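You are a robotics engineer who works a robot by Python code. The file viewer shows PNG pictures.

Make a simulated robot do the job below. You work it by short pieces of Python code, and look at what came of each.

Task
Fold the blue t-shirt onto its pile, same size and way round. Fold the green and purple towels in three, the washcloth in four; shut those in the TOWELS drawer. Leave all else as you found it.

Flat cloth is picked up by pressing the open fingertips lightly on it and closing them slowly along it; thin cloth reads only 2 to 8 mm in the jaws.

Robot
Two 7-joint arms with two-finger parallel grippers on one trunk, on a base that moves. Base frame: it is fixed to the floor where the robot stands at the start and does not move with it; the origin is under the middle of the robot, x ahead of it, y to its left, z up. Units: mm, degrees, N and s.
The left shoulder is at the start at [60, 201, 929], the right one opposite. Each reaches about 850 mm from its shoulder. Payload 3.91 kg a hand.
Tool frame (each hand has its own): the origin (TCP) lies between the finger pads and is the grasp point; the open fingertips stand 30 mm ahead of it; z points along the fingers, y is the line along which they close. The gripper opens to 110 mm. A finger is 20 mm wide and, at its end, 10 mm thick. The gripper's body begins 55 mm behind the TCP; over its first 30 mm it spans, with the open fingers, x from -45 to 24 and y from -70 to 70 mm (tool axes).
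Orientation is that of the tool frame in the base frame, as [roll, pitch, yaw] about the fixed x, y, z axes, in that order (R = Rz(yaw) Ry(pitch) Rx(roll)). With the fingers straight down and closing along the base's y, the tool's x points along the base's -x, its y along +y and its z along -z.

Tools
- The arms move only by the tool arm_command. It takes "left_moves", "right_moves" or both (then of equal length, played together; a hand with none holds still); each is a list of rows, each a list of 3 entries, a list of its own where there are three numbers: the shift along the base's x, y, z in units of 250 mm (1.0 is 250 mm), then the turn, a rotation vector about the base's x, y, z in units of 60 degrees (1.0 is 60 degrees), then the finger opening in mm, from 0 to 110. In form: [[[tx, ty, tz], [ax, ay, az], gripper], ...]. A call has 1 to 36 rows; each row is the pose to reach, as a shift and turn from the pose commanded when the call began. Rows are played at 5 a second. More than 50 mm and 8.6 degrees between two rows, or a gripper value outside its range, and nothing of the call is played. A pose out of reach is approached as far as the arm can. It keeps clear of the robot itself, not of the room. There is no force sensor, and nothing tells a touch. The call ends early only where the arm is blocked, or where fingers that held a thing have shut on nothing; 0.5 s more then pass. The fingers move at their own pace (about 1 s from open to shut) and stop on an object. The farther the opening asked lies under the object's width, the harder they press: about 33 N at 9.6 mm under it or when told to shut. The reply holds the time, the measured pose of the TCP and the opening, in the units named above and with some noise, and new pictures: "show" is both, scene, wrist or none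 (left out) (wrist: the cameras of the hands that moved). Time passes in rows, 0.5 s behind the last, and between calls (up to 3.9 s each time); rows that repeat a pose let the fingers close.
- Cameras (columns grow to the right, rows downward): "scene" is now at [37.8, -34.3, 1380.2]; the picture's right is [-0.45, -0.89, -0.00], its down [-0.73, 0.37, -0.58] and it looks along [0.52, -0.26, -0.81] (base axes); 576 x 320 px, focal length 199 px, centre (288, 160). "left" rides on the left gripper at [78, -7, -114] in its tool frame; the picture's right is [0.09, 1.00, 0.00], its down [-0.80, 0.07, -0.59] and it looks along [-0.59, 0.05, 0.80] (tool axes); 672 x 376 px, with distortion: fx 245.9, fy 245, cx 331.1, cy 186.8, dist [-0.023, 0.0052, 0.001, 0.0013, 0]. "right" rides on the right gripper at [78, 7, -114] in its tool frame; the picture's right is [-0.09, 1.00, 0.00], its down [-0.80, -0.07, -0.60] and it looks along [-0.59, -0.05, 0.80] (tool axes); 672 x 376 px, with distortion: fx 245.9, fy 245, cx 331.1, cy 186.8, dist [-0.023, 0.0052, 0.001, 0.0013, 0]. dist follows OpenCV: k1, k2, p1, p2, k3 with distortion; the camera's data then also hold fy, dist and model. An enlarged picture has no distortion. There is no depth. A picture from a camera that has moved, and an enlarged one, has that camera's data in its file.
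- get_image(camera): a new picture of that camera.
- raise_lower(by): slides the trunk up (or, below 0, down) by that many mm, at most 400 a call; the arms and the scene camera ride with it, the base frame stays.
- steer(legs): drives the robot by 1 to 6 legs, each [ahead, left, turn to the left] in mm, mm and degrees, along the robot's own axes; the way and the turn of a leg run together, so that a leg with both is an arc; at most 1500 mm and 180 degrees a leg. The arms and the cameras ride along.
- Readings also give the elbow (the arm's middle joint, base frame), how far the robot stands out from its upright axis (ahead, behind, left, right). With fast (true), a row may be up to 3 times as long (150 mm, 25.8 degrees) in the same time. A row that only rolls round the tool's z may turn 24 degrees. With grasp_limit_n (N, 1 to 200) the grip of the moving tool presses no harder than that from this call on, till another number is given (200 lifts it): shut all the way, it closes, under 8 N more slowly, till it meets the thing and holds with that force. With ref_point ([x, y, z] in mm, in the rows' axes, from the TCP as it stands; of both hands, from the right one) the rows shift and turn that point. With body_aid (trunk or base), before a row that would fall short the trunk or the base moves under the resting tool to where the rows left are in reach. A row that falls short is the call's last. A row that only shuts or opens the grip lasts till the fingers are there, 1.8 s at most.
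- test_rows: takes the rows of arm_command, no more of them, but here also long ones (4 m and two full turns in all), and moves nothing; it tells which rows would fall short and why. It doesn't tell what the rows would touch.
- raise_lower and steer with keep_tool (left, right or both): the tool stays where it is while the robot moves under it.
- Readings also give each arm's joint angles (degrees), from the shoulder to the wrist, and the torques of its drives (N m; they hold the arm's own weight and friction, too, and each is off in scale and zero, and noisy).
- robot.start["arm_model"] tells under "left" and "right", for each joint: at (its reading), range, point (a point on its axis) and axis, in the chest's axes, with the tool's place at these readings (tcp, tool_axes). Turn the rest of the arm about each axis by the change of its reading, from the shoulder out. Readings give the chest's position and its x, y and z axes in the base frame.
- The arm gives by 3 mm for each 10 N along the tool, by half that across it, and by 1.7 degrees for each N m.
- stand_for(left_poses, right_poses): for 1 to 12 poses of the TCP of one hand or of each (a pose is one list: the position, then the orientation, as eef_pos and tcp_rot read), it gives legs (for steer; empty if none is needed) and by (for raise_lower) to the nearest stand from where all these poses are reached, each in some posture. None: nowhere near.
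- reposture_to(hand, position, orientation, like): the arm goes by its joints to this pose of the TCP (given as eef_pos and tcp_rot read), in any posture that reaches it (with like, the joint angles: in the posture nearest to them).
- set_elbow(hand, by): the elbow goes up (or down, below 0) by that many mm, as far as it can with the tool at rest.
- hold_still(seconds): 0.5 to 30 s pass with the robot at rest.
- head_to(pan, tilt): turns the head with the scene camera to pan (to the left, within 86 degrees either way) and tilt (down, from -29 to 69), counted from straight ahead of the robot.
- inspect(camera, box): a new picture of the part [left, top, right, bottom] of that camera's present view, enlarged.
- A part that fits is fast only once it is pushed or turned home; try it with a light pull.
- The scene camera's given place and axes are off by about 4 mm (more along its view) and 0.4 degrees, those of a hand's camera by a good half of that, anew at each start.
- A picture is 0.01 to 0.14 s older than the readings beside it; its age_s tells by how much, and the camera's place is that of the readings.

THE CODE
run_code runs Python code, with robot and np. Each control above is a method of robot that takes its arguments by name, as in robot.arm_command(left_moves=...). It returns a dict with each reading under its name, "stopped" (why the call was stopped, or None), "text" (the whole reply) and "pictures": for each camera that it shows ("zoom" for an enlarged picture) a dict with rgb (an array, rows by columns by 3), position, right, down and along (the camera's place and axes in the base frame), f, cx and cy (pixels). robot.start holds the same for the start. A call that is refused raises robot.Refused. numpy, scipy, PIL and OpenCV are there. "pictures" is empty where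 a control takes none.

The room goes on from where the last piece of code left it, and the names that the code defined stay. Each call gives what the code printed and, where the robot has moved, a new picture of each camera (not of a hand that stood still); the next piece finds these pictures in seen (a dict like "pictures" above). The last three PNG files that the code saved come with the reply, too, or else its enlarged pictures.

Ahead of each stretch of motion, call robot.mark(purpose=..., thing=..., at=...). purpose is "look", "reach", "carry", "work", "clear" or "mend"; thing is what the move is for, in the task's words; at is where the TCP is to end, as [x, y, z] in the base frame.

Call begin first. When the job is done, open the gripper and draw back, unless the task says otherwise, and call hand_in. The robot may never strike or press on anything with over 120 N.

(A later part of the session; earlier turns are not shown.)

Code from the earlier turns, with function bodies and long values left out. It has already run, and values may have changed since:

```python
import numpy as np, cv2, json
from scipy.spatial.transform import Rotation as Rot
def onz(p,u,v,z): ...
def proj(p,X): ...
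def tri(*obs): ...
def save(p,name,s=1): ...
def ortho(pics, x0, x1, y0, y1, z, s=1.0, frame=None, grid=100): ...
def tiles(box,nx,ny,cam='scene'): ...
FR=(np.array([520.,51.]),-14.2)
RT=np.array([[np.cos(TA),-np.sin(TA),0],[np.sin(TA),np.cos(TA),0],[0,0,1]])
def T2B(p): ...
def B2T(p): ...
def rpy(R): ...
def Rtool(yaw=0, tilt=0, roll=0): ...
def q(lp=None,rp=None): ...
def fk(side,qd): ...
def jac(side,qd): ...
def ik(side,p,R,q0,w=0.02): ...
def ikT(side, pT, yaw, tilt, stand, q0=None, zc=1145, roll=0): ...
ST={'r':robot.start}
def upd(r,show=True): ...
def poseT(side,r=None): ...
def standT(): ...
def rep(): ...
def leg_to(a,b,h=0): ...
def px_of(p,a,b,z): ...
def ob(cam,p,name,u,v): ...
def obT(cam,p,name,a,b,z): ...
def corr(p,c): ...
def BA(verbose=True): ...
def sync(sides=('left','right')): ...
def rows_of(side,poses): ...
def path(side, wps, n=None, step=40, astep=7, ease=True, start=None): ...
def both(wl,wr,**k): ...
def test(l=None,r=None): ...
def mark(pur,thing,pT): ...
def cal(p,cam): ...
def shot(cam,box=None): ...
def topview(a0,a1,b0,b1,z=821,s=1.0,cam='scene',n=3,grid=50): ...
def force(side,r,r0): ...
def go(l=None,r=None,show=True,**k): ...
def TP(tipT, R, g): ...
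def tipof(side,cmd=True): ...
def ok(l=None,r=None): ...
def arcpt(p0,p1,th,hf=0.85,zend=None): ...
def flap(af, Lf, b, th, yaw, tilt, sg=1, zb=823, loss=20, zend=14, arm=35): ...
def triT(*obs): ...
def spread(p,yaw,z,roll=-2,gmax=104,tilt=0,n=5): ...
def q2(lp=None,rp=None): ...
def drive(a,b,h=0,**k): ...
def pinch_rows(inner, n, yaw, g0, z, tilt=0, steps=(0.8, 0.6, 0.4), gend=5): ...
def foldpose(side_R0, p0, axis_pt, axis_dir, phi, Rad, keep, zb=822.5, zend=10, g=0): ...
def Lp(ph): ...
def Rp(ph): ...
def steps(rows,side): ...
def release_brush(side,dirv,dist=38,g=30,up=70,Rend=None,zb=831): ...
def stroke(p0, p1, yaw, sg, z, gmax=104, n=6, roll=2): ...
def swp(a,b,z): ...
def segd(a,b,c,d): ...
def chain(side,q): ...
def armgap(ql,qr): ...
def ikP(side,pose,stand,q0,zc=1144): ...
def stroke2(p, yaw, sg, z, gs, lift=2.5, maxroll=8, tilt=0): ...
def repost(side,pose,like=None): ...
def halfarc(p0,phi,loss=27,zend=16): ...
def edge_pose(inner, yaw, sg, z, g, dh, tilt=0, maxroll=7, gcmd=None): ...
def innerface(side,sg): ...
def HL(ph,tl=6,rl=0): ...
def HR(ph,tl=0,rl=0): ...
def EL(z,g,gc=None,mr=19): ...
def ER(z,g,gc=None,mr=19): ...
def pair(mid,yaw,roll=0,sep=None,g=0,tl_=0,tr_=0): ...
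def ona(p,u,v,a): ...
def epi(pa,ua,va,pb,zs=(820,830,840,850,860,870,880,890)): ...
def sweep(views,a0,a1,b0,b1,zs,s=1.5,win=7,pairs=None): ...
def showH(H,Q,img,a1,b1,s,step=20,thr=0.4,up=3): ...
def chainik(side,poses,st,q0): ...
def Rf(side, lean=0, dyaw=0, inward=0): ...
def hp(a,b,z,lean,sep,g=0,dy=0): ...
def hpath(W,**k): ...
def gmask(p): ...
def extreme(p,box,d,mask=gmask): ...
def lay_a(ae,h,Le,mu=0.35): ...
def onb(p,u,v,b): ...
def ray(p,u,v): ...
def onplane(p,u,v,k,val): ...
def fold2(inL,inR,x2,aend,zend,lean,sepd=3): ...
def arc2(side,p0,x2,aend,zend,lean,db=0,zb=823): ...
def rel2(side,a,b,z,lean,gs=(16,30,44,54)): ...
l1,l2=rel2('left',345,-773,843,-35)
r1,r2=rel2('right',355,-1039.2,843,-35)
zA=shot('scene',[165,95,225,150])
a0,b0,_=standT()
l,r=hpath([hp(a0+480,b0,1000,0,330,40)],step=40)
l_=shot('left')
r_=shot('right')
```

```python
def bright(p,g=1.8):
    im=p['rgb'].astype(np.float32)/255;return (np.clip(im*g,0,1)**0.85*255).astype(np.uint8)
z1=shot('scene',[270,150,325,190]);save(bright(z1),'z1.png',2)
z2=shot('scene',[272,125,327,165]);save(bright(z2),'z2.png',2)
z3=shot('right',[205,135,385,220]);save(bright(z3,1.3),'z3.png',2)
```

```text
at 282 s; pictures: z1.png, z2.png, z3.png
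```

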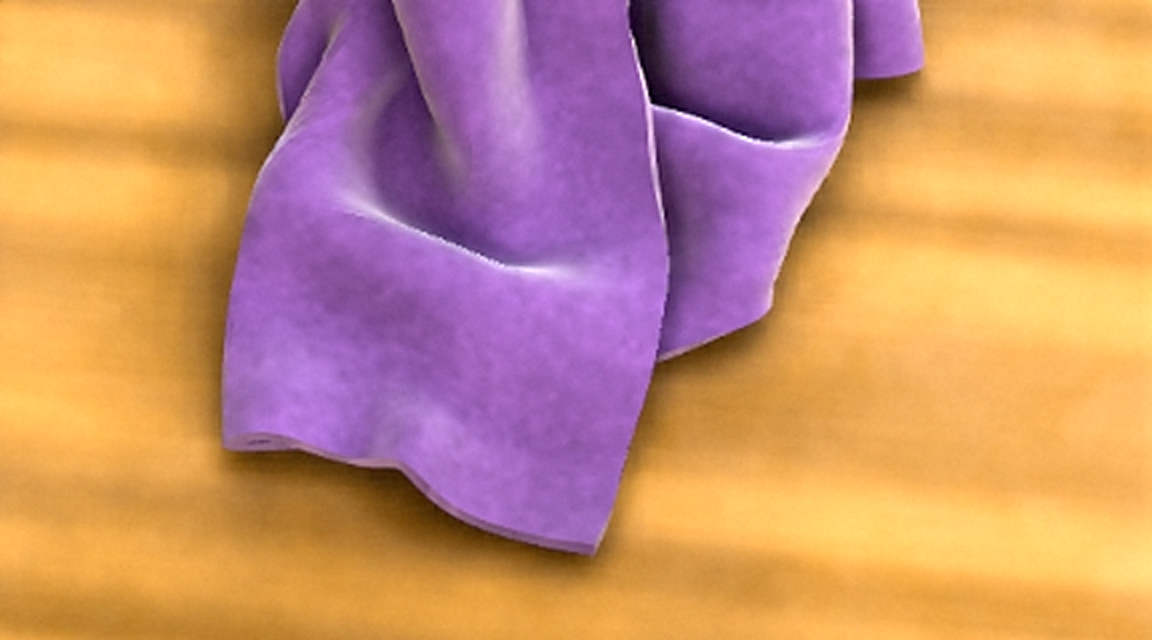

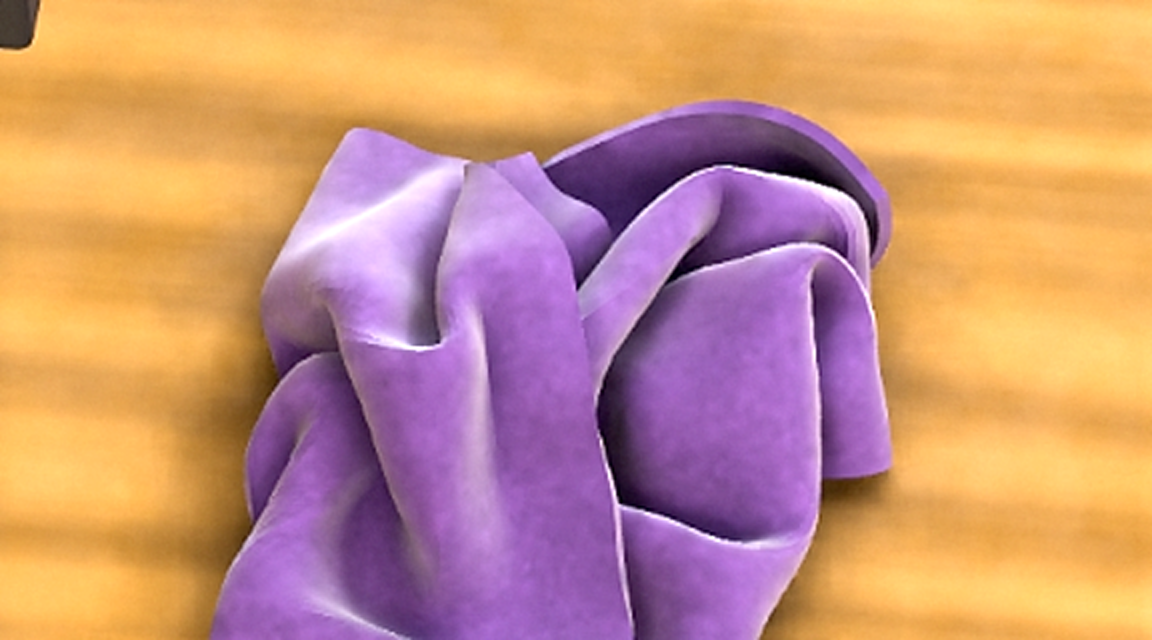

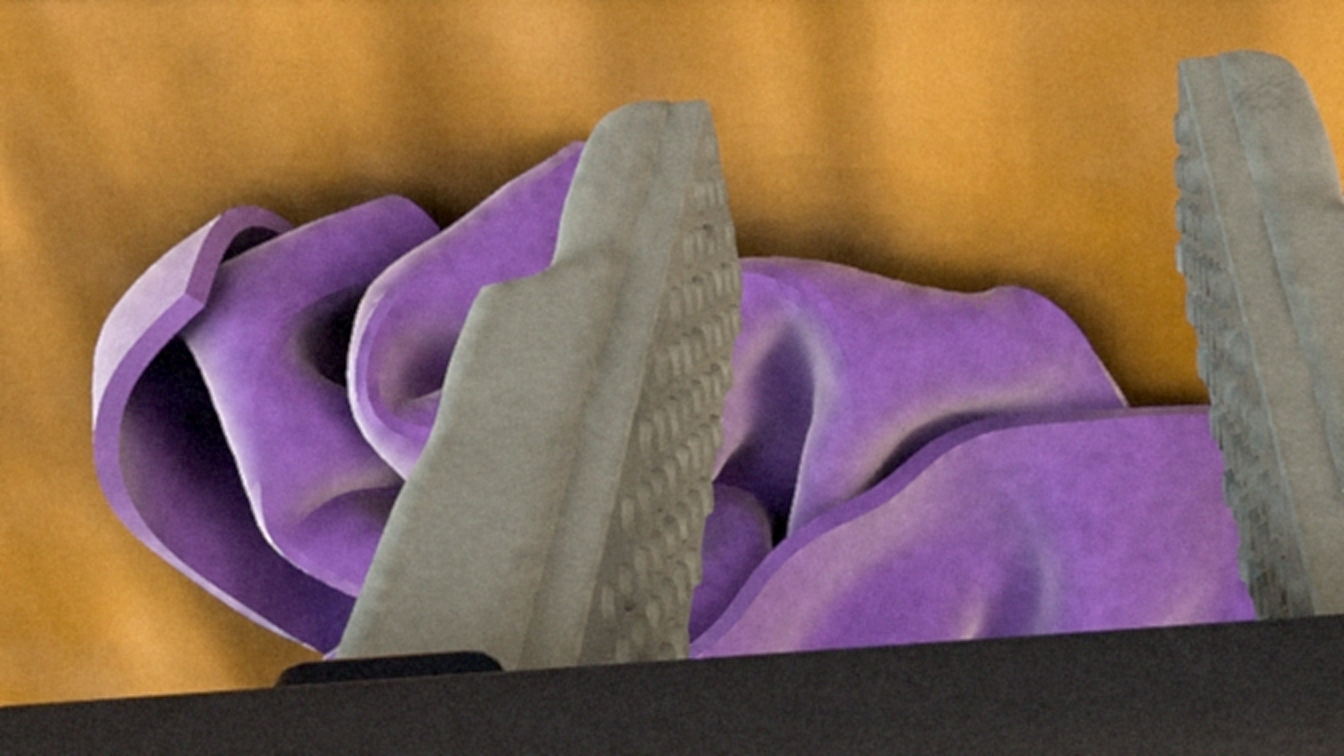

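```python
Rr=Rf('right',0,-12)
r=path('right',[TP([410,-420,935],Rf('right',0,-9),38),TP([390,-376,880],Rr,36)],step=40)
if ok(None,r):
    mark('reach','purple towel',[390,-376,910])
    res=go(None,r)
    r_=shot('right');save(r_,'r.png',2)
```

```text
every row is in reach
t 283.8 stopped None stand [ -19.9 -386.6    0. ] chest z 1143.5 travel [-588.0, 2.0]
  left [ 457.6 -216.2 1030.1] z [ 0.  0. -1.] y [1. 0. 0.] grip 39.1 q [-11.2, 33.7, -3.5, 97.6, -22.5, 53.7, -67.5] tq [-4.29, -13.03, 2.79, -4.47, -0.11, -0.13, -0.06]
  right [ 390.1 -375.1  909.7] z [-0. -0. -1.] y [-0.98  0.21 -0.  ] grip 36.0 q [-20.9, 56.3, 9.6, 101.9, -42.6, 40.2, -13.7] tq [-4.07, -13.76, 3.5, -3.22, 0.08, 0.0, -0.05]
  err [ 0.4  1.3 -0.4] [ 0.1  0.9 -0.3]
at 284 s; pictures: scene, right, r.png
```

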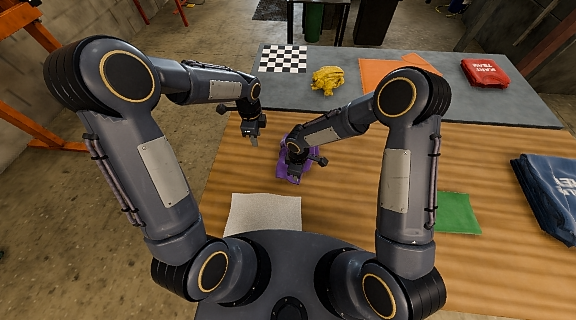

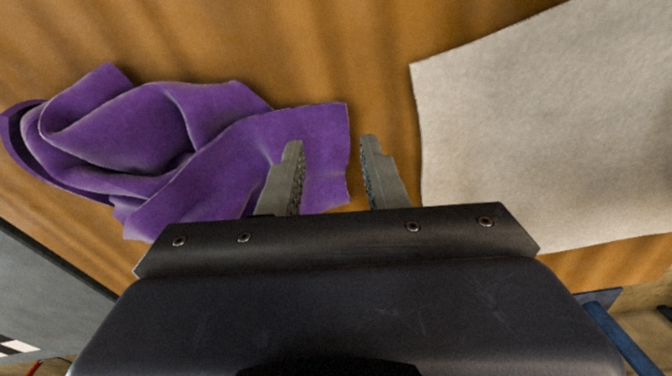

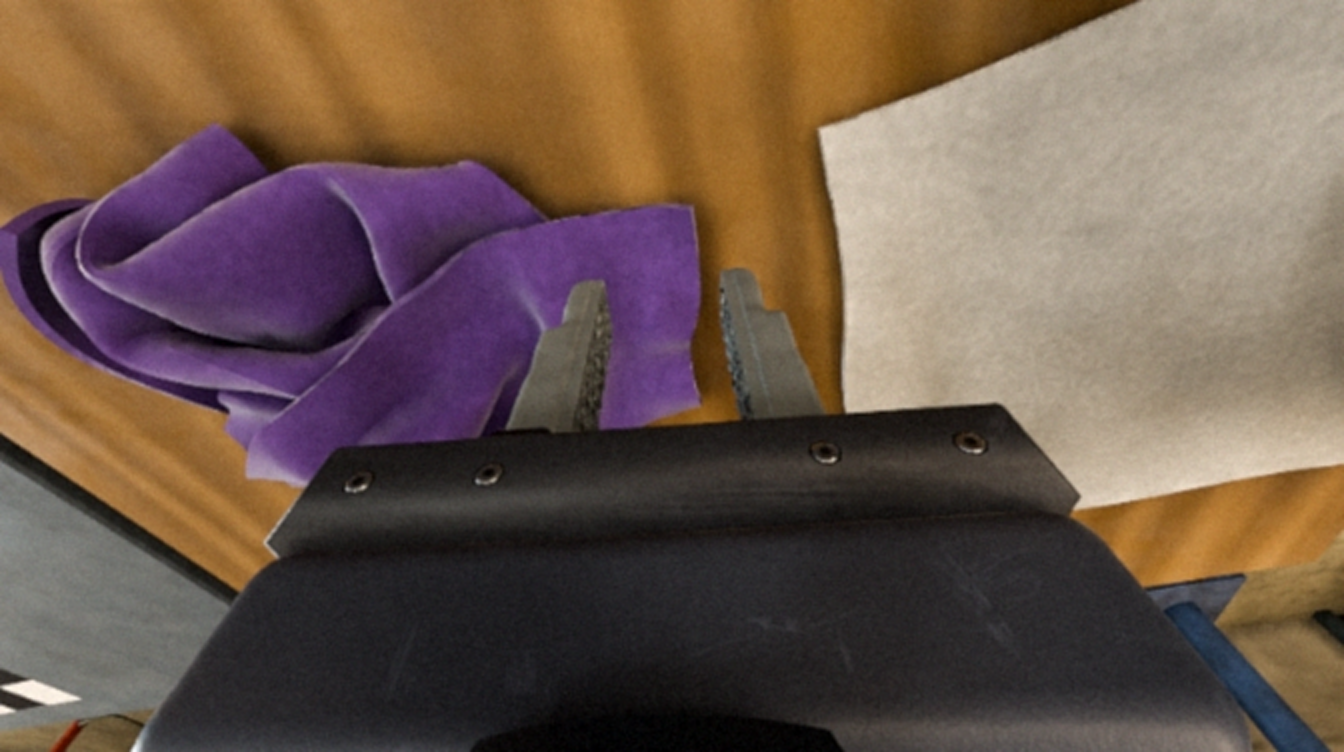

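```python
P1,e=triT((r_,693,207),(z1,597,543));print(P1,e)
print(onplane(r_,700/2,290/2,2,P1[2]),onplane(r_,620/2,208/2,2,832),onplane(r_,548/2,218/2,2,824),onplane(r_,467/2,162/2,2,828))
u=np.array([np.cos(np.radians(-12)),np.sin(np.radians(-12))]);v=np.array([-u[1],u[0]])
inner=P1[:2]+33*u+16*v;print(inner)
r0=ST['r']
E=lambda z,g,gc=None,dh=3.5: edge_pose(inner,78,-1,z,g,dh,maxroll=7,gcmd=gc)
r=[E(855,38),E(835,38),E(825,38),E(822,38),E(822,38)]
if ok(None,r):
    mark('reach','purple towel',[*(inner-19*u),851])
    res=go(None,r)
    print(force('right',res,r0),innerface('right',-1),innerface('right',1))
    save(shot('right',[240,70,420,200]),'z.png',1.5)
```

```text
[ 374.  -387.   825.6] [0.7, 0.7]
[ 380.33656828 -350.44556793  825.6       ] [ 400.90920835 -397.72279706  832.        ] [ 432.21079001 -400.55526846  824.        ] [ 451.29236005 -430.80817087  828.        ]
[ 409.60545788 -378.21072419]
every row is in reach
t 285.1 stopped None stand [ -19.9 -386.6    0. ] chest z 1143.6 travel [-588.0, 2.0]
  left [ 457.5 -216.1 1030. ] z [ 0.  0. -1.] y [1. 0. 0.] grip 39.1 q [-11.2, 33.8, -3.5, 97.5, -22.5, 53.7, -67.5] tq [-4.3, -13.34, 2.13, -4.49, -0.18, -0.03, -0.07]
  right [ 388.5 -372.4  852.7] z [ 0.09 -0.02 -1.  ] y [-0.97  0.21 -0.1 ] grip 39.1 q [-28.0, 63.9, -0.2, 103.3, -51.3, 27.3, -1.9] tq [-3.28, -11.28, 1.81, -2.35, -0.02, -0.03, -0.1]
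  err [ 0.3  1.4 -0.5] [0.1 1.3 2.6]
[ 0.8 -1.2 -6.8] [ 410.35778532 -377.04398789  824.71194114] [ 372.31814938 -368.81283561  820.96437792]
at 285 s; pictures: scene, right, z.png
```

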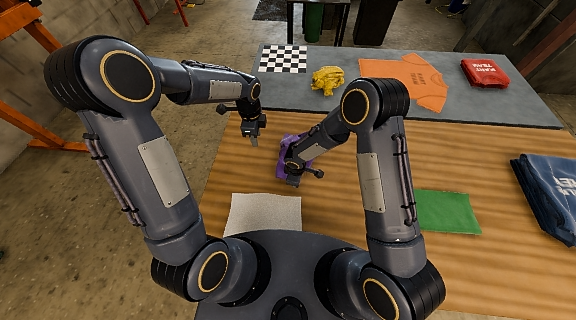

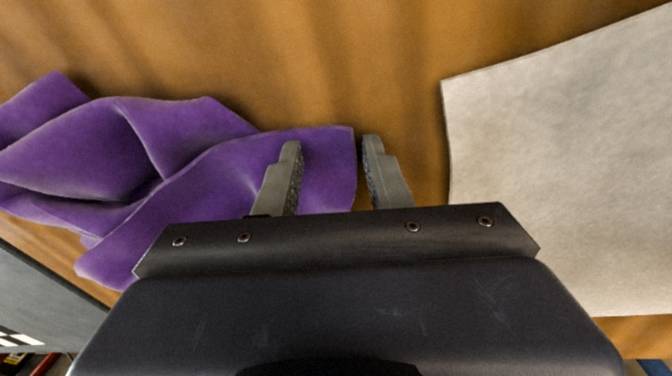

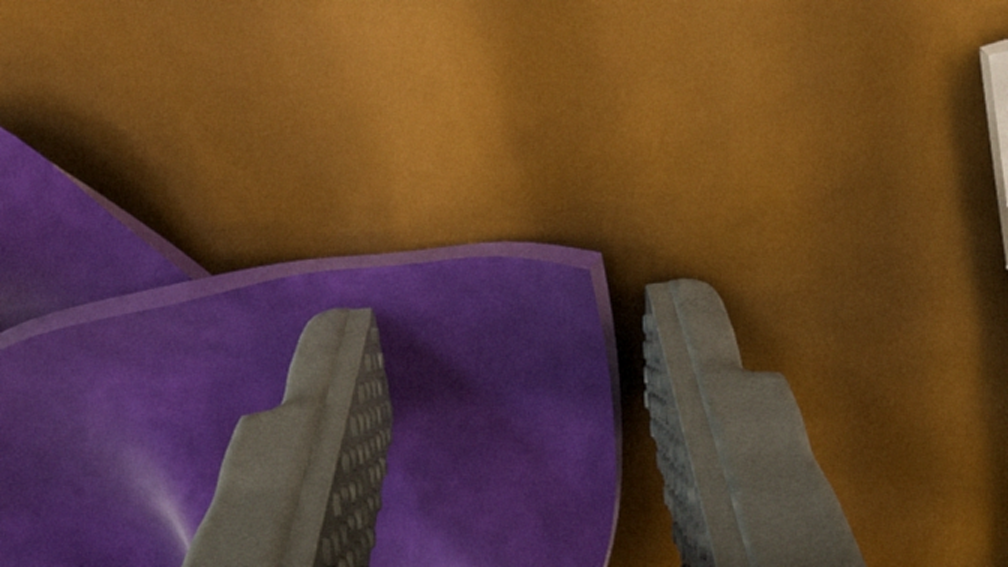

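```python
E=lambda z,g,gc=None,dh=2.5: edge_pose(inner,78,-1,z,g,dh,maxroll=5,gcmd=gc)
mark('work','purple towel',[407,-378,851])
res=go(None,[E(821.6,32),E(821.4,26),E(821.3,20),E(821.2,14),E(821.2,5,0),E(821.2,5,0)])
save(shot('right',[240,70,420,200]),'z.png',1.5)
if res['right_grip_width']>2:
    r=path('right',[TP([406,-380,860],Rr,0),TP([415,-450,940],Rf('right',0,-6,4),0),TP([440,-570,985],Rf('right',0,0,8),0)],step=28)
    if ok(None,r):
        mark('work','purple towel',[440,-574,1015])
        res=go(None,r)
        save(topview(280,720,-700,-220,z=826,s=2),'tv.png');save(shot('left'),'l.png',2)
```

```text
t 286.4 stopped None stand [ -19.9 -386.6    0. ] chest z 1143.5 travel [-588.0, 2.0]
  left [ 457.5 -216.  1030.1] z [ 0.  0. -1.] y [1. 0. 0.] grip 39.1 q [-11.2, 33.8, -3.5, 97.5, -22.4, 53.7, -67.5] tq [-4.34, -13.38, 2.68, -4.56, -0.09, -0.14, -0.07]
  right [ 404.5 -375.   853.1] z [ 0.09 -0.02 -1.  ] y [-0.97  0.21 -0.09] grip 6.0 q [-25.0, 64.2, 1.5, 100.4, -50.3, 29.7, -5.8] tq [-2.98, -11.44, 1.45, -2.85, -0.09, 0.06, -0.02]
  err [ 0.2  1.5 -0.4] [-0.2  2.1  2.2]
every row is in reach
t 288.9 stopped None stand [ -19.9 -386.6    0. ] chest z 1143.5 travel [-588.0, 2.0]
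  left [ 457.6 -217.1 1030.3] z [ 0.  0. -1.] y [1. 0. 0.] grip 39.1 q [-11.2, 33.7, -3.5, 97.5, -22.4, 53.7, -67.5] tq [-4.56, -13.46, 2.14, -4.37, -0.14, -0.03, -0.04]
  right [ 440.2 -574.1 1014.9] z [-0.    0.14 -0.99] y [-1. -0.  0.] grip 2.9 q [15.4, 32.7, 22.5, 102.4, -31.0, 52.3, -65.7] tq [-4.6, -12.0, 3.7, -4.22, 0.0, -0.05, -0.02]
  err [ 0.4  0.4 -0.2] [0.2 0.1 0.2]
at 289 s; pictures: scene, right, z.png, tv.png, l.png
```

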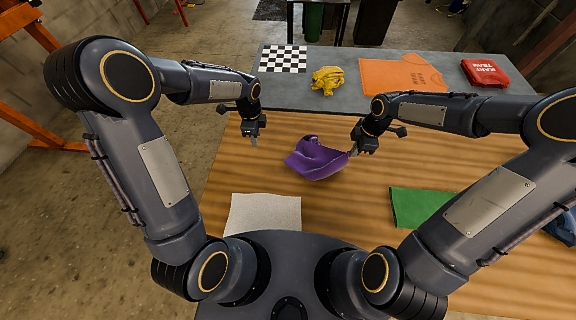

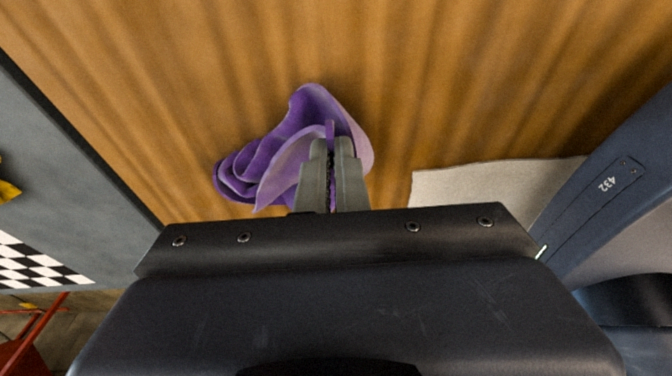

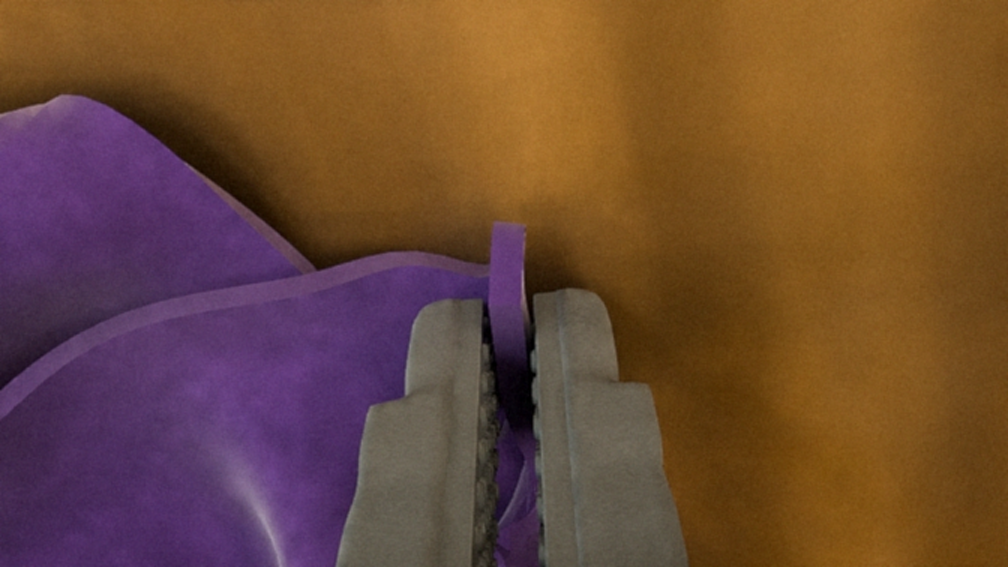

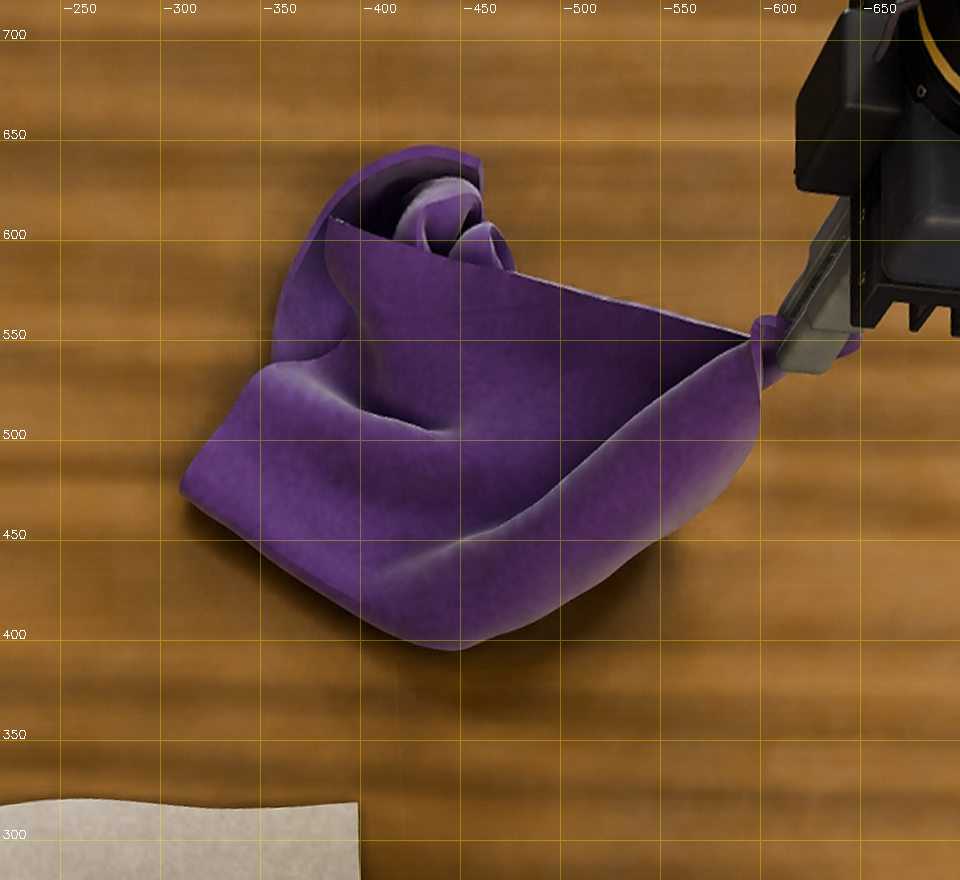

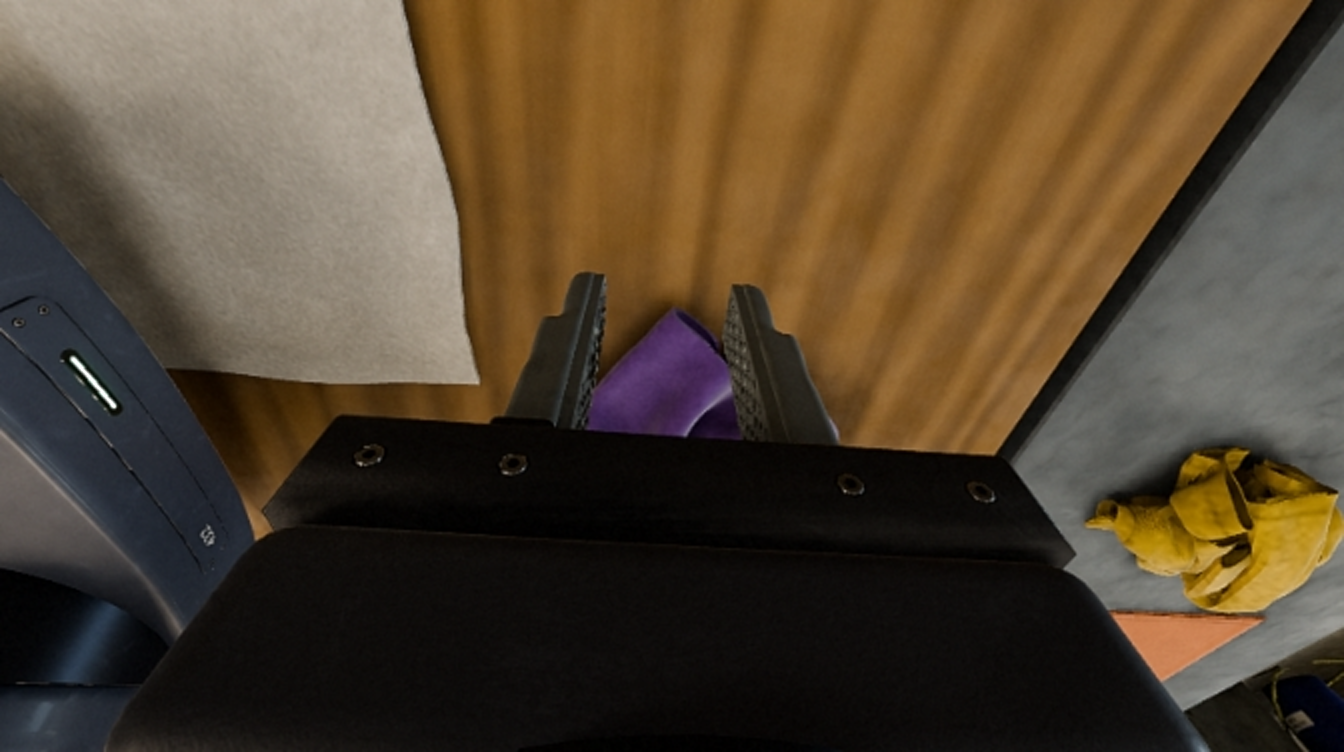

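```python
z1=shot('scene',[275,125,370,190]);save(bright(z1),'z1.png',2)
z2=shot('left',[280,135,430,225]);save(bright(z2,1.8),'z2.png',1.5)
z3=shot('right',[200,70,400,220]);save(bright(z3,1.3),'z3.png',2)
```

```text
at 289 s; pictures: z1.png, z2.png, z3.png
```

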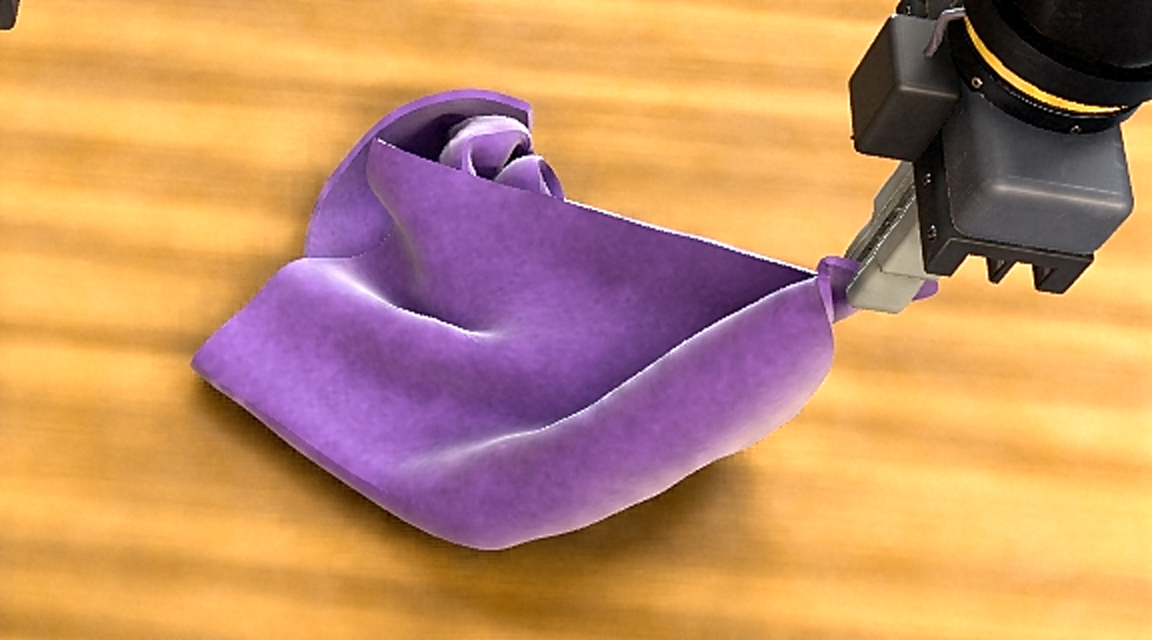

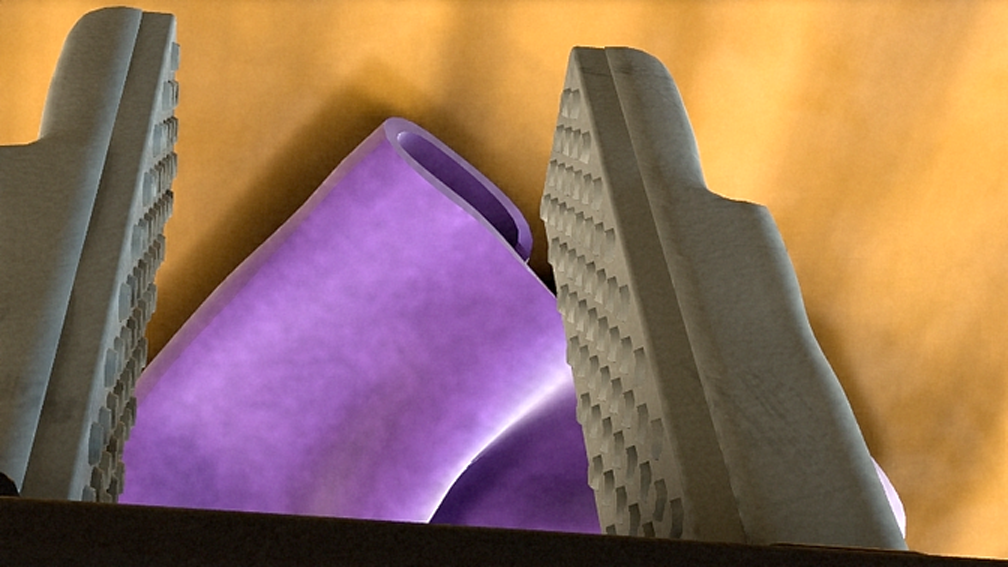

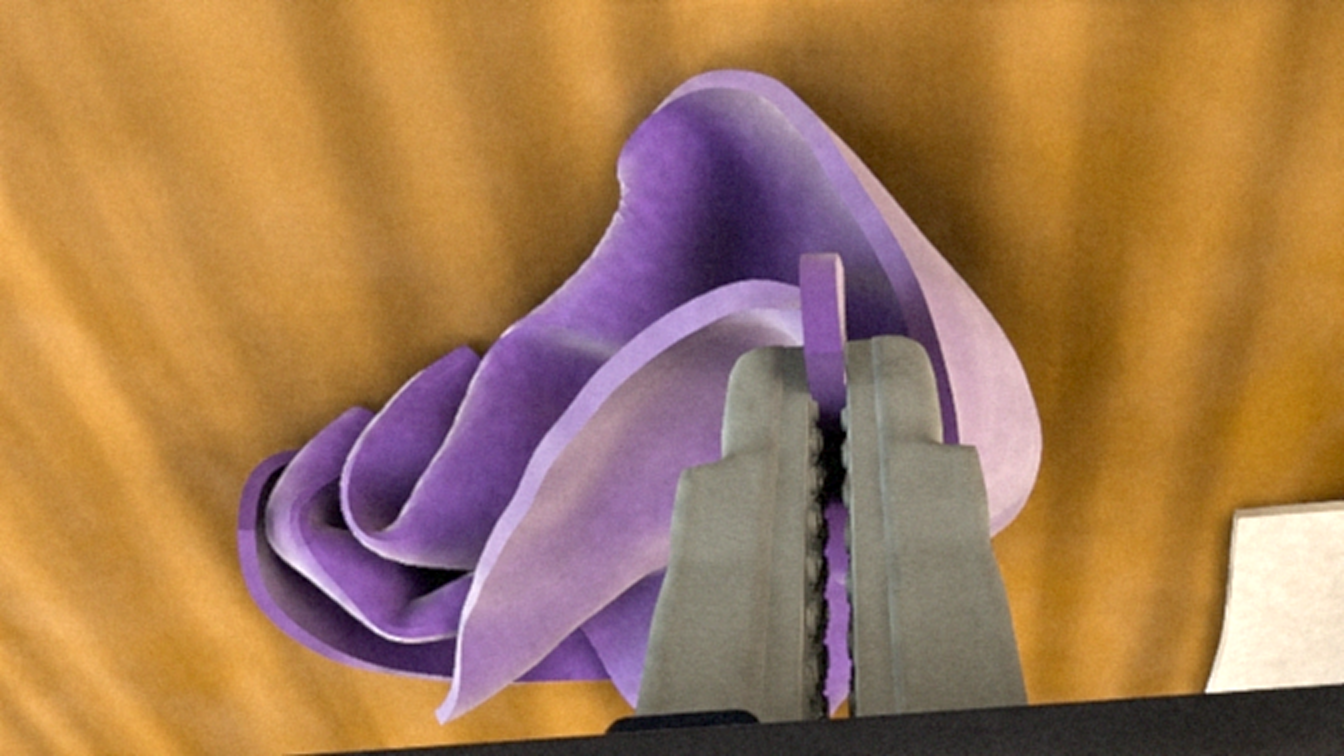

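```python
P2,e=triT((z1,378,139),(z3,441,722));print(P2,e)
def epi(pA,u,v,pB,zs):
    return [(z,(proj(pB,[T2B(onplane(pA,u/2,v/2,2,z))])[0]*2).round().astype(int).tolist()) for z in zs]
za=shot('scene',[285,130,335,165]);zb=shot('right',[235,150,315,220])
im=cv2.resize(bright(zb,1.3),None,fx=2,fy=2)
pts=[(450,165),(560,199),(680,235),(370,178),(395,215),(420,270),(390,240)]
im1=cv2.resize(bright(z1),None,fx=2,fy=2)
for k,(u_,v_) in enumerate(pts):
    cv2.circle(im1,(u_,v_),3,(255,0,0),-1);cv2.putText(im1,str(k),(u_+4,v_-4),0,0.6,(255,0,0),2)
    for z,p in epi(z1,u_,v_,zb,range(830,960,10)):
        cv2.circle(im,tuple(p),2,(255,255,0),-1);cv2.putText(im,'%d:%d'%(k,z-800),(p[0]+3,p[1]),0,0.4,(0,0,0),1)
save(im1,'z1.png');save(im,'z3.png')
```

```text
[ 575.9 -386.1  873.6] [1.0, 1.0]
Traceback (most recent call last):
  File "code137", line 11, in <module>
    cv2.circle(im,tuple(p),2,(255,255,0),-1);cv2.putText(im,'%d:%d'%(k,z-800),(p[0]+3,p[1]),0,0.4,(0,0,0),1)
    ~~~~~~~~~~^^^^^^^^^^^^^^^^^^^^^^^^^^^^^^
cv2.error: OpenCV(4.12.0) :-1: error: (-5:Bad argument) in function 'circle'
> Overload resolution failed:
>  - Can't parse 'center'. Expected sequence length 2, got 1
>  - Can't parse 'center'. Expected sequence length 2, got 1
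at 289 s; pictures: 1081_zoom.png, 1082_zoom.png
```

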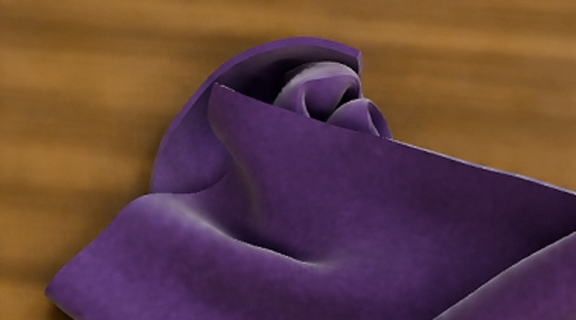

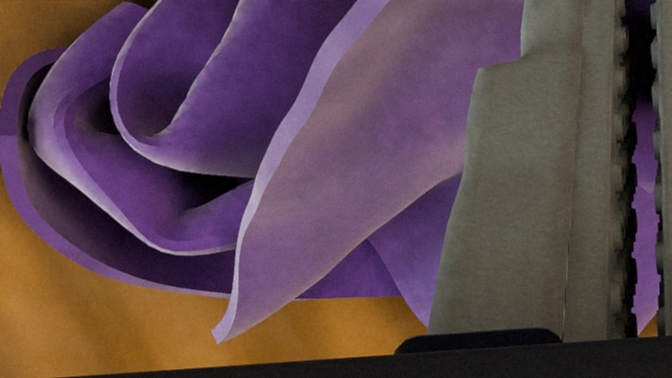

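```python
def match(pA,ptsA,pB,polyB,zs=np.arange(822,1000,0.5)):
    polyB=np.array(polyB,float);t=np.linspace(0,1,40)[:,None]
    D=np.concatenate([polyB[i]*(1-t)+polyB[i+1]*t for i in range(len(polyB)-1)])
    out=[]
    for u_,v_ in ptsA:
        X=np.array([onplane(pA,u_,v_,2,z) for z in zs]);uv=proj(pB,[T2B(x) for x in X])[0]
        d=np.linalg.norm(uv[:,None]-D[None],axis=2).min(1);i=d.argmin();out.append((X[i].round(1).tolist(),round(d[i],1)))
    return out
se=[(217,343),(232,305),(237,255),(250,205),(275,140),(320,55),(360,0)]
le=[(217,343),(260,322),(300,297),(370,235),(440,180),(462,172)]
for x in match(za,[(215,85),(255,98),(300,113),(345,126),(390,139),(480,167),(570,191)],zb,se): print('short',x)
for x in match(za,[(211,100),(208,118),(218,140),(230,155),(238,170)],zb,le): print('long',x)
print('far corner',triT((za,2*360,2*53),(zb,0,2*135)))
```

```text
short ([577.0, -384.7, 869.0], np.float64(0.4))
short ([566.6, -404.7, 874.5], np.float64(0.6))
short ([557.3, -426.8, 877.5], np.float64(0.6))
short ([546.6, -448.1, 884.0], np.float64(0.6))
short ([535.1, -468.6, 892.0], np.float64(0.5))
short ([511.3, -507.5, 908.0], np.float64(1.3))
short ([486.0, -542.2, 930.5], np.float64(30.5))
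long ([569.1, -383.3, 867.0], np.float64(0.7))
long ([562.7, -382.5, 860.5], np.float64(0.8))
long ([551.6, -388.3, 858.0], np.float64(1.0))
long ([543.8, -394.8, 857.0], np.float64(1.1))
long ([536.9, -399.2, 854.5], np.float64(0.2))
far corner (array([ 614.3, -457. ,  858.3]), [1.3, 1.3])
at 289 s; pictures: none, as the robot has not moved
```

```python
for x in match(za,[(276,103),(288,82),(305,68),(335,62),(303,110),(335,120),(345,103),(365,98)],zb,[(240,245),(160,245),(90,200),(35,140),(60,80)]): print('roll',x)
for x in match(za,[(155,165),(175,120),(210,75),(260,45)],zb,[(5,140),(30,215),(110,275),(220,295),(400,295)]): print('arc',x)
Rl=Rf('left',-10,-28)
l=path('left',[TP([530,-320,975],Rf('left',-5,-16),40),TP([564,-392,915],Rl,40)],step=40)
if ok(l+[TP([564,-392,850],Rl,40)]):
    mark('reach','purple towel',[569,-395,945])
    res=go(l)
    l_=shot('left');save(bright(l_,1.6),'l.png',2)
```

```text
roll ([572.5, -415.6, 864.0], np.float64(0.1))
roll ([583.0, -420.7, 868.0], np.float64(0.6))
roll ([599.4, -429.4, 859.5], np.float64(0.1))
roll ([607.4, -444.7, 856.0], np.float64(0.1))
roll ([559.2, -428.2, 877.5], np.float64(0.8))
roll ([546.4, -442.8, 888.5], np.float64(18.4))
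roll ([551.6, -446.7, 895.5], np.float64(0.9))
roll ([548.9, -455.1, 904.0], np.float64(0.2))
arc ([550.8, -357.8, 833.5], np.float64(0.7))
arc ([576.3, -365.9, 838.5], np.float64(0.9))
arc ([601.0, -381.9, 846.0], np.float64(0.3))
arc ([619.8, -406.4, 850.0], np.float64(0.4))
every row is in reach
t 291.2 stopped None stand [ -19.9 -386.6    0. ] chest z 1143.5 travel [-588.0, 2.0]
  left [ 568.5 -394.4  943.6] z [-0.15  0.08 -0.98] y [ 0.87 -0.46 -0.18] grip 39.1 q [-19.4, 76.4, 4.6, 43.3, -24.2, 79.6, -86.9] tq [-6.54, -20.54, 2.13, -4.59, -0.1, 0.08, -0.07]
  right [ 440.1 -574.1 1014.7] z [-0.    0.14 -0.99] y [-1. -0.  0.] grip 2.9 q [15.3, 32.6, 22.5, 102.5, -31.0, 52.2, -65.4] tq [-3.99, -11.88, 3.98, -4.15, 0.09, -0.09, -0.06]
  err [-0.1  0.1 -0.9] [ 0.1  0.1 -0. ]
at 291 s; pictures: scene, left, l.png
```

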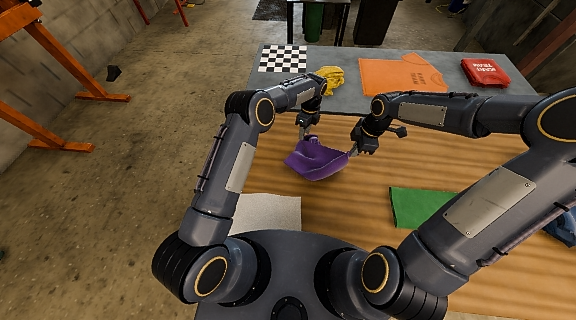

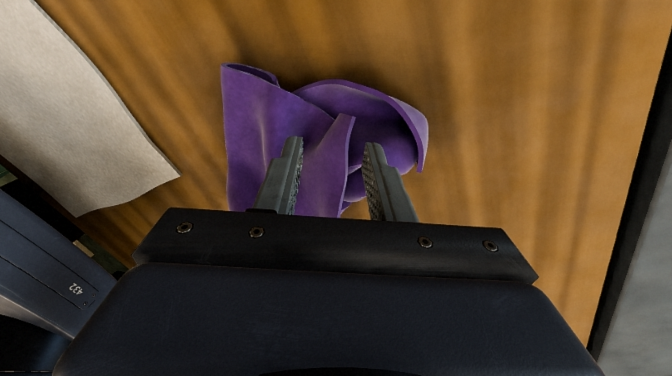

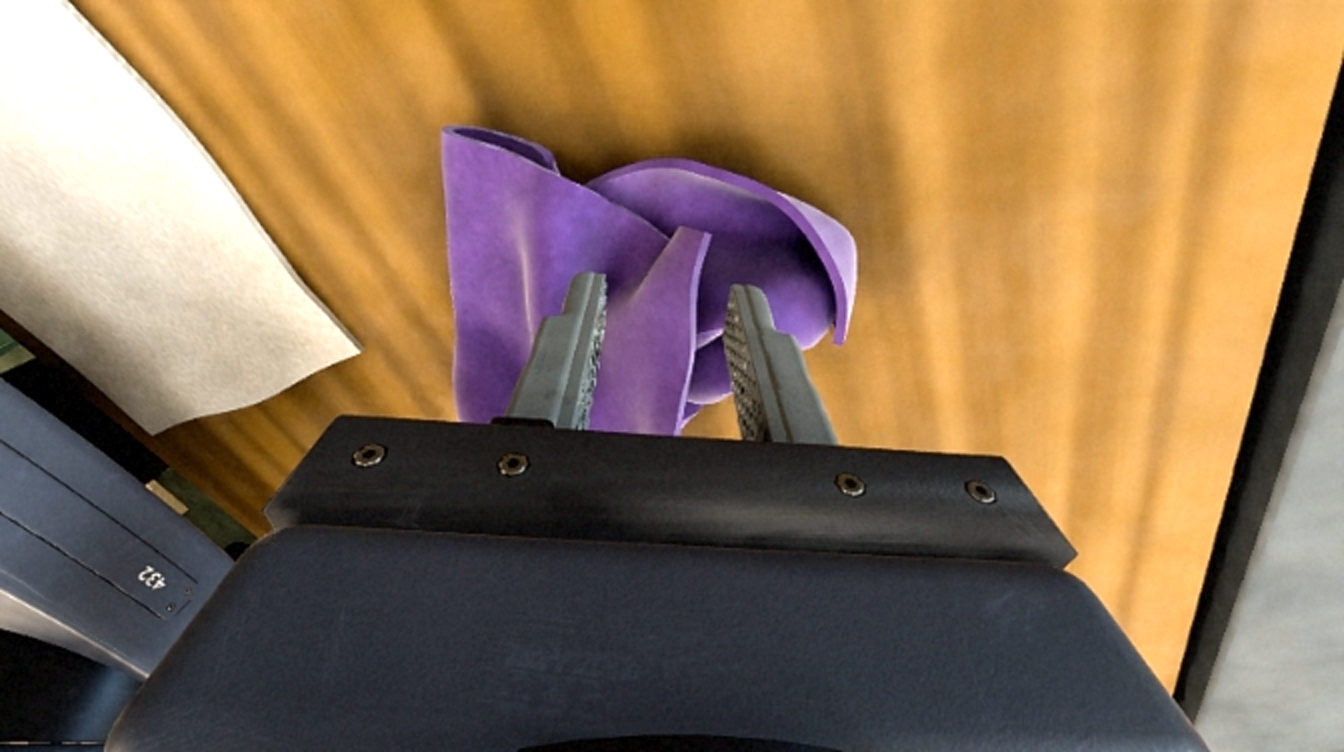

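```python
P2,e=triT((l_,706,233),(z1,378,139),(z3,441,722));print(P2,e)
m=np.array([0.88,-0.47]);uh=np.array([-0.47,-0.88])
c=P2[:2]+14*uh-9*m;print(c)
l=path('left',[TP([*(c+2*m),875],Rl,36),TP([*c,850],Rl,36)],step=22)
if ok(l):
    mark('reach','purple towel',[*(c+5*m),880])
    res=go(l)
    save(bright(shot('left',[240,70,420,200]),1.6),'z.png',1.5)
```

```text
[ 576.8 -385.9  872.8] [0.8, 1.3, 1.0]
[ 562.3  -393.99]
every row is in reach
t 292.6 stopped None stand [ -19.8 -386.6    0. ] chest z 1143.5 travel [-588.0, 2.0]
  left [ 567.2 -396.3  879. ] z [-0.15  0.08 -0.98] y [ 0.87 -0.46 -0.17] grip 36.0 q [-17.8, 82.8, 3.9, 42.1, -25.0, 74.0, -86.6] tq [-6.98, -21.55, 1.9, -4.44, -0.05, 0.08, -0.09]
  right [ 440.2 -574.2 1014.6] z [-0.    0.14 -0.99] y [-1.  0.  0.] grip 2.9 q [15.3, 32.6, 22.5, 102.5, -31.0, 52.2, -65.4] tq [-4.17, -11.62, 4.02, -4.37, 0.08, -0.04, -0.06]
  err [ 0.3  0.2 -0.5] [ 0.2  0.  -0.1]
at 293 s; pictures: scene, left, z.png
```

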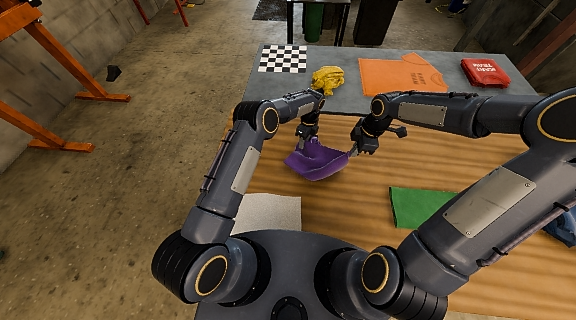

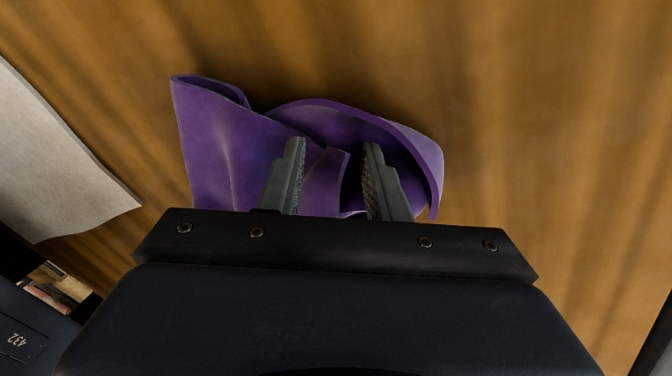

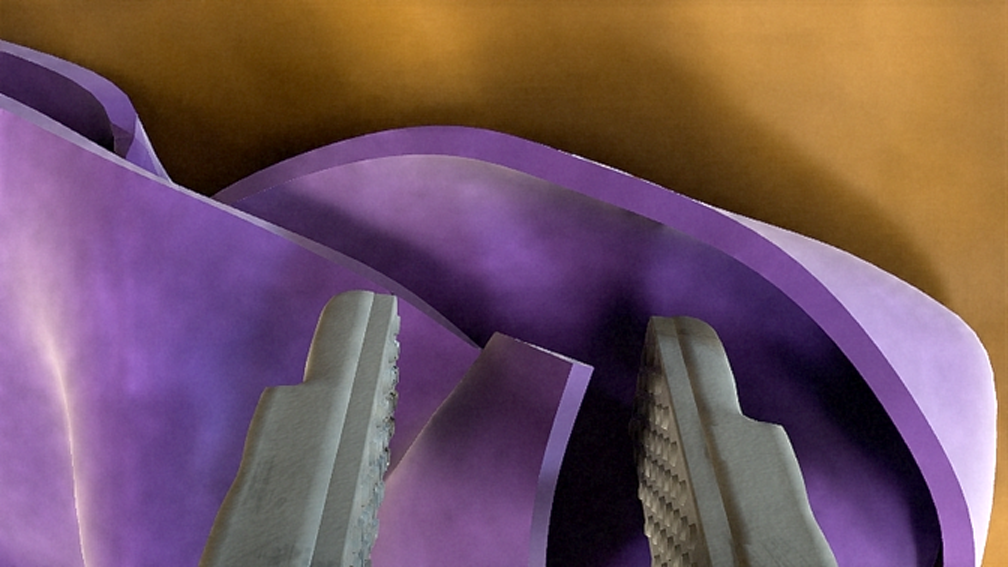

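```python
c2=c+3*uh
mark('work','purple towel',[*(c+5*m),885])
res=go([TP([*c2,854],Rl,30),TP([*c2,854.5],Rl,22),TP([*c2,854.5],Rl,14),TP([*c2,854.5],Rl,0),TP([*c2,854.5],Rl,0)])
save(bright(shot('left',[240,70,420,200]),1.6),'z.png',1.5)
```

```text
t 294.9 stopped None stand [ -19.8 -386.6    0. ] chest z 1143.5 travel [-588.0, 2.0]
  left [ 566.  -398.5  884.5] z [-0.16  0.09 -0.98] y [ 0.87 -0.46 -0.18] grip 2.9 q [-18.2, 82.5, 4.0, 42.0, -24.8, 74.9, -86.4] tq [-6.74, -21.31, 2.27, -4.26, -0.12, 0.08, -0.11]
  right [ 440.2 -574.2 1014.6] z [-0.    0.14 -0.99] y [-1.  0.  0.] grip 2.9 q [15.3, 32.6, 22.5, 102.5, -31.0, 52.2, -65.4] tq [-4.13, -11.89, 3.98, -4.29, 0.08, -0.06, -0.07]
  err [0.5 0.5 0.5] [ 0.2  0.  -0.1]
at 295 s; pictures: scene, left, z.png
```

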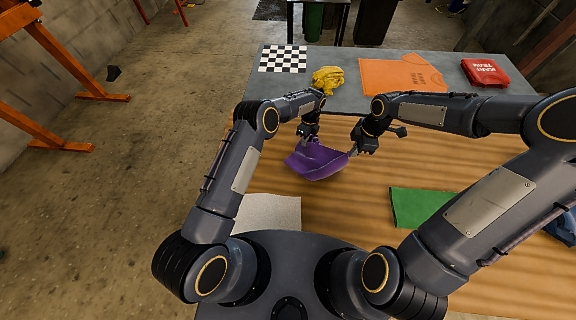

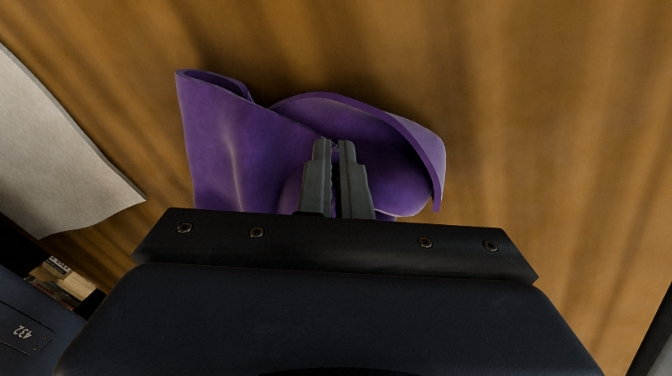

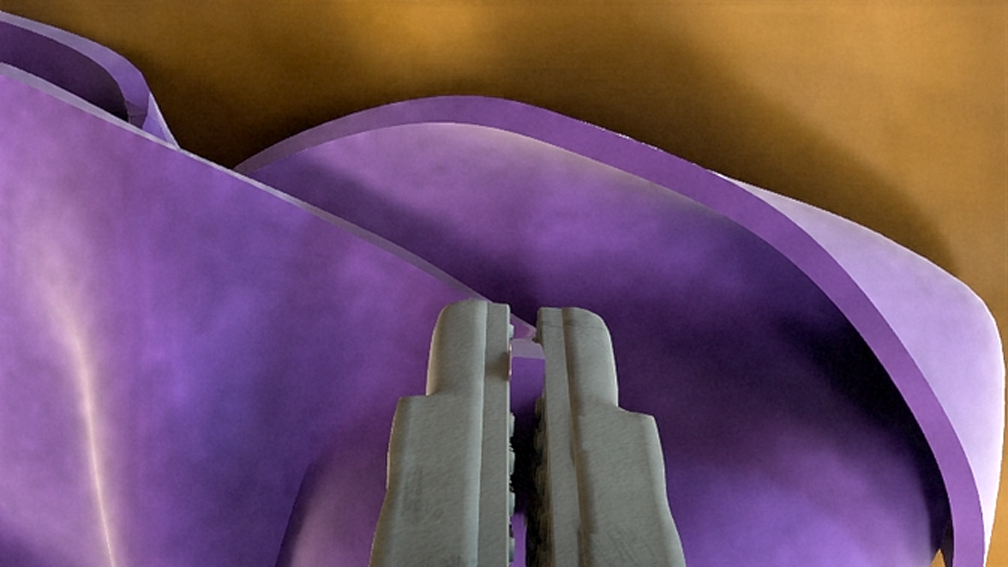

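```python
def Rpr(lean,yaw=140,inw=12):
    return RT@Rot.from_euler('y',-lean,degrees=True).as_matrix()@Rot.from_euler('x',inw,degrees=True).as_matrix()@RT.T@Rtool(yaw)
def hq(a,b,z,lean,sep,g=0,dr=(0,0,0),yaw=140,inw=12,leanl=None):
    return TP([a,b+sep/2,z],Rf('left',lean if leanl is None else leanl),g),TP(np.array([a,b-sep/2,z])+dr,Rpr(lean,yaw,inw),g)
print((RT.T@Rpr(50)).round(2))
H1=hq(470,-450,1200,28,238,yaw=125);H2=hq(440,-450,1400,50,240)
wl=[TP([552,-388,930],Rf('left',-5,-24),0),TP([510,-350,1060],Rf('left',10,-12),0),H1[0],H2[0]]
wr=[TP([441,-571,1005],Rpr(3,95,9),0),TP([450,-572,1085],Rpr(12,108,10),0),H1[1],H2[1]]
l,r=both(wl,wr,step=36)
print([round(float(np.linalg.norm((a[0]+30*(RT.T@a[1])[:,2])-(b[0]+30*(RT.T@b[1])[:,2])))) for a,b in zip(l,r)])
if ok(l,r):
    mark('work','purple towel',[417,-330,1420])
    res=go(l,r)
    save(shot('scene'),'s.png',2);save(shot('left'),'l.png',2);save(shot('right'),'r.png',2)
```

```text
[[ 0.59 -0.29  0.75]
 [-0.63 -0.75  0.21]
 [ 0.5  -0.59 -0.63]]
[242, 237, 235, 235, 237, 239, 238, 238, 240, 241, 241, 240, 240, 240, 240, 240]
every row is in reach
t 299.2 stopped None stand [ -19.9 -386.6    0. ] chest z 1143.6 travel [-588.0, 2.0]
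  left [ 417.8 -329.6 1418.9] z [ 0.76 -0.   -0.64] y [0.64 0.   0.76] grip 2.9 q [-48.8, 7.2, 2.8, 83.2, -50.9, 71.8, -39.3] tq [-2.37, -5.11, 1.65, -6.05, -0.94, -0.77, 0.0]
  right [ 418.1 -576.1 1418.8] z [ 0.75  0.21 -0.63] y [-0.3  -0.75 -0.6 ] grip 2.7 q [23.2, -13.1, 37.2, 89.0, -7.2, 54.9, -136.0] tq [-1.07, -3.67, 2.0, -7.18, 0.07, -1.02, -0.04]
  err [ 0.8  0.4 -0.4] [ 0.6  0.1 -0.1]
at 301 s; pictures: scene, right, left, s.png, l.png, r.png
```

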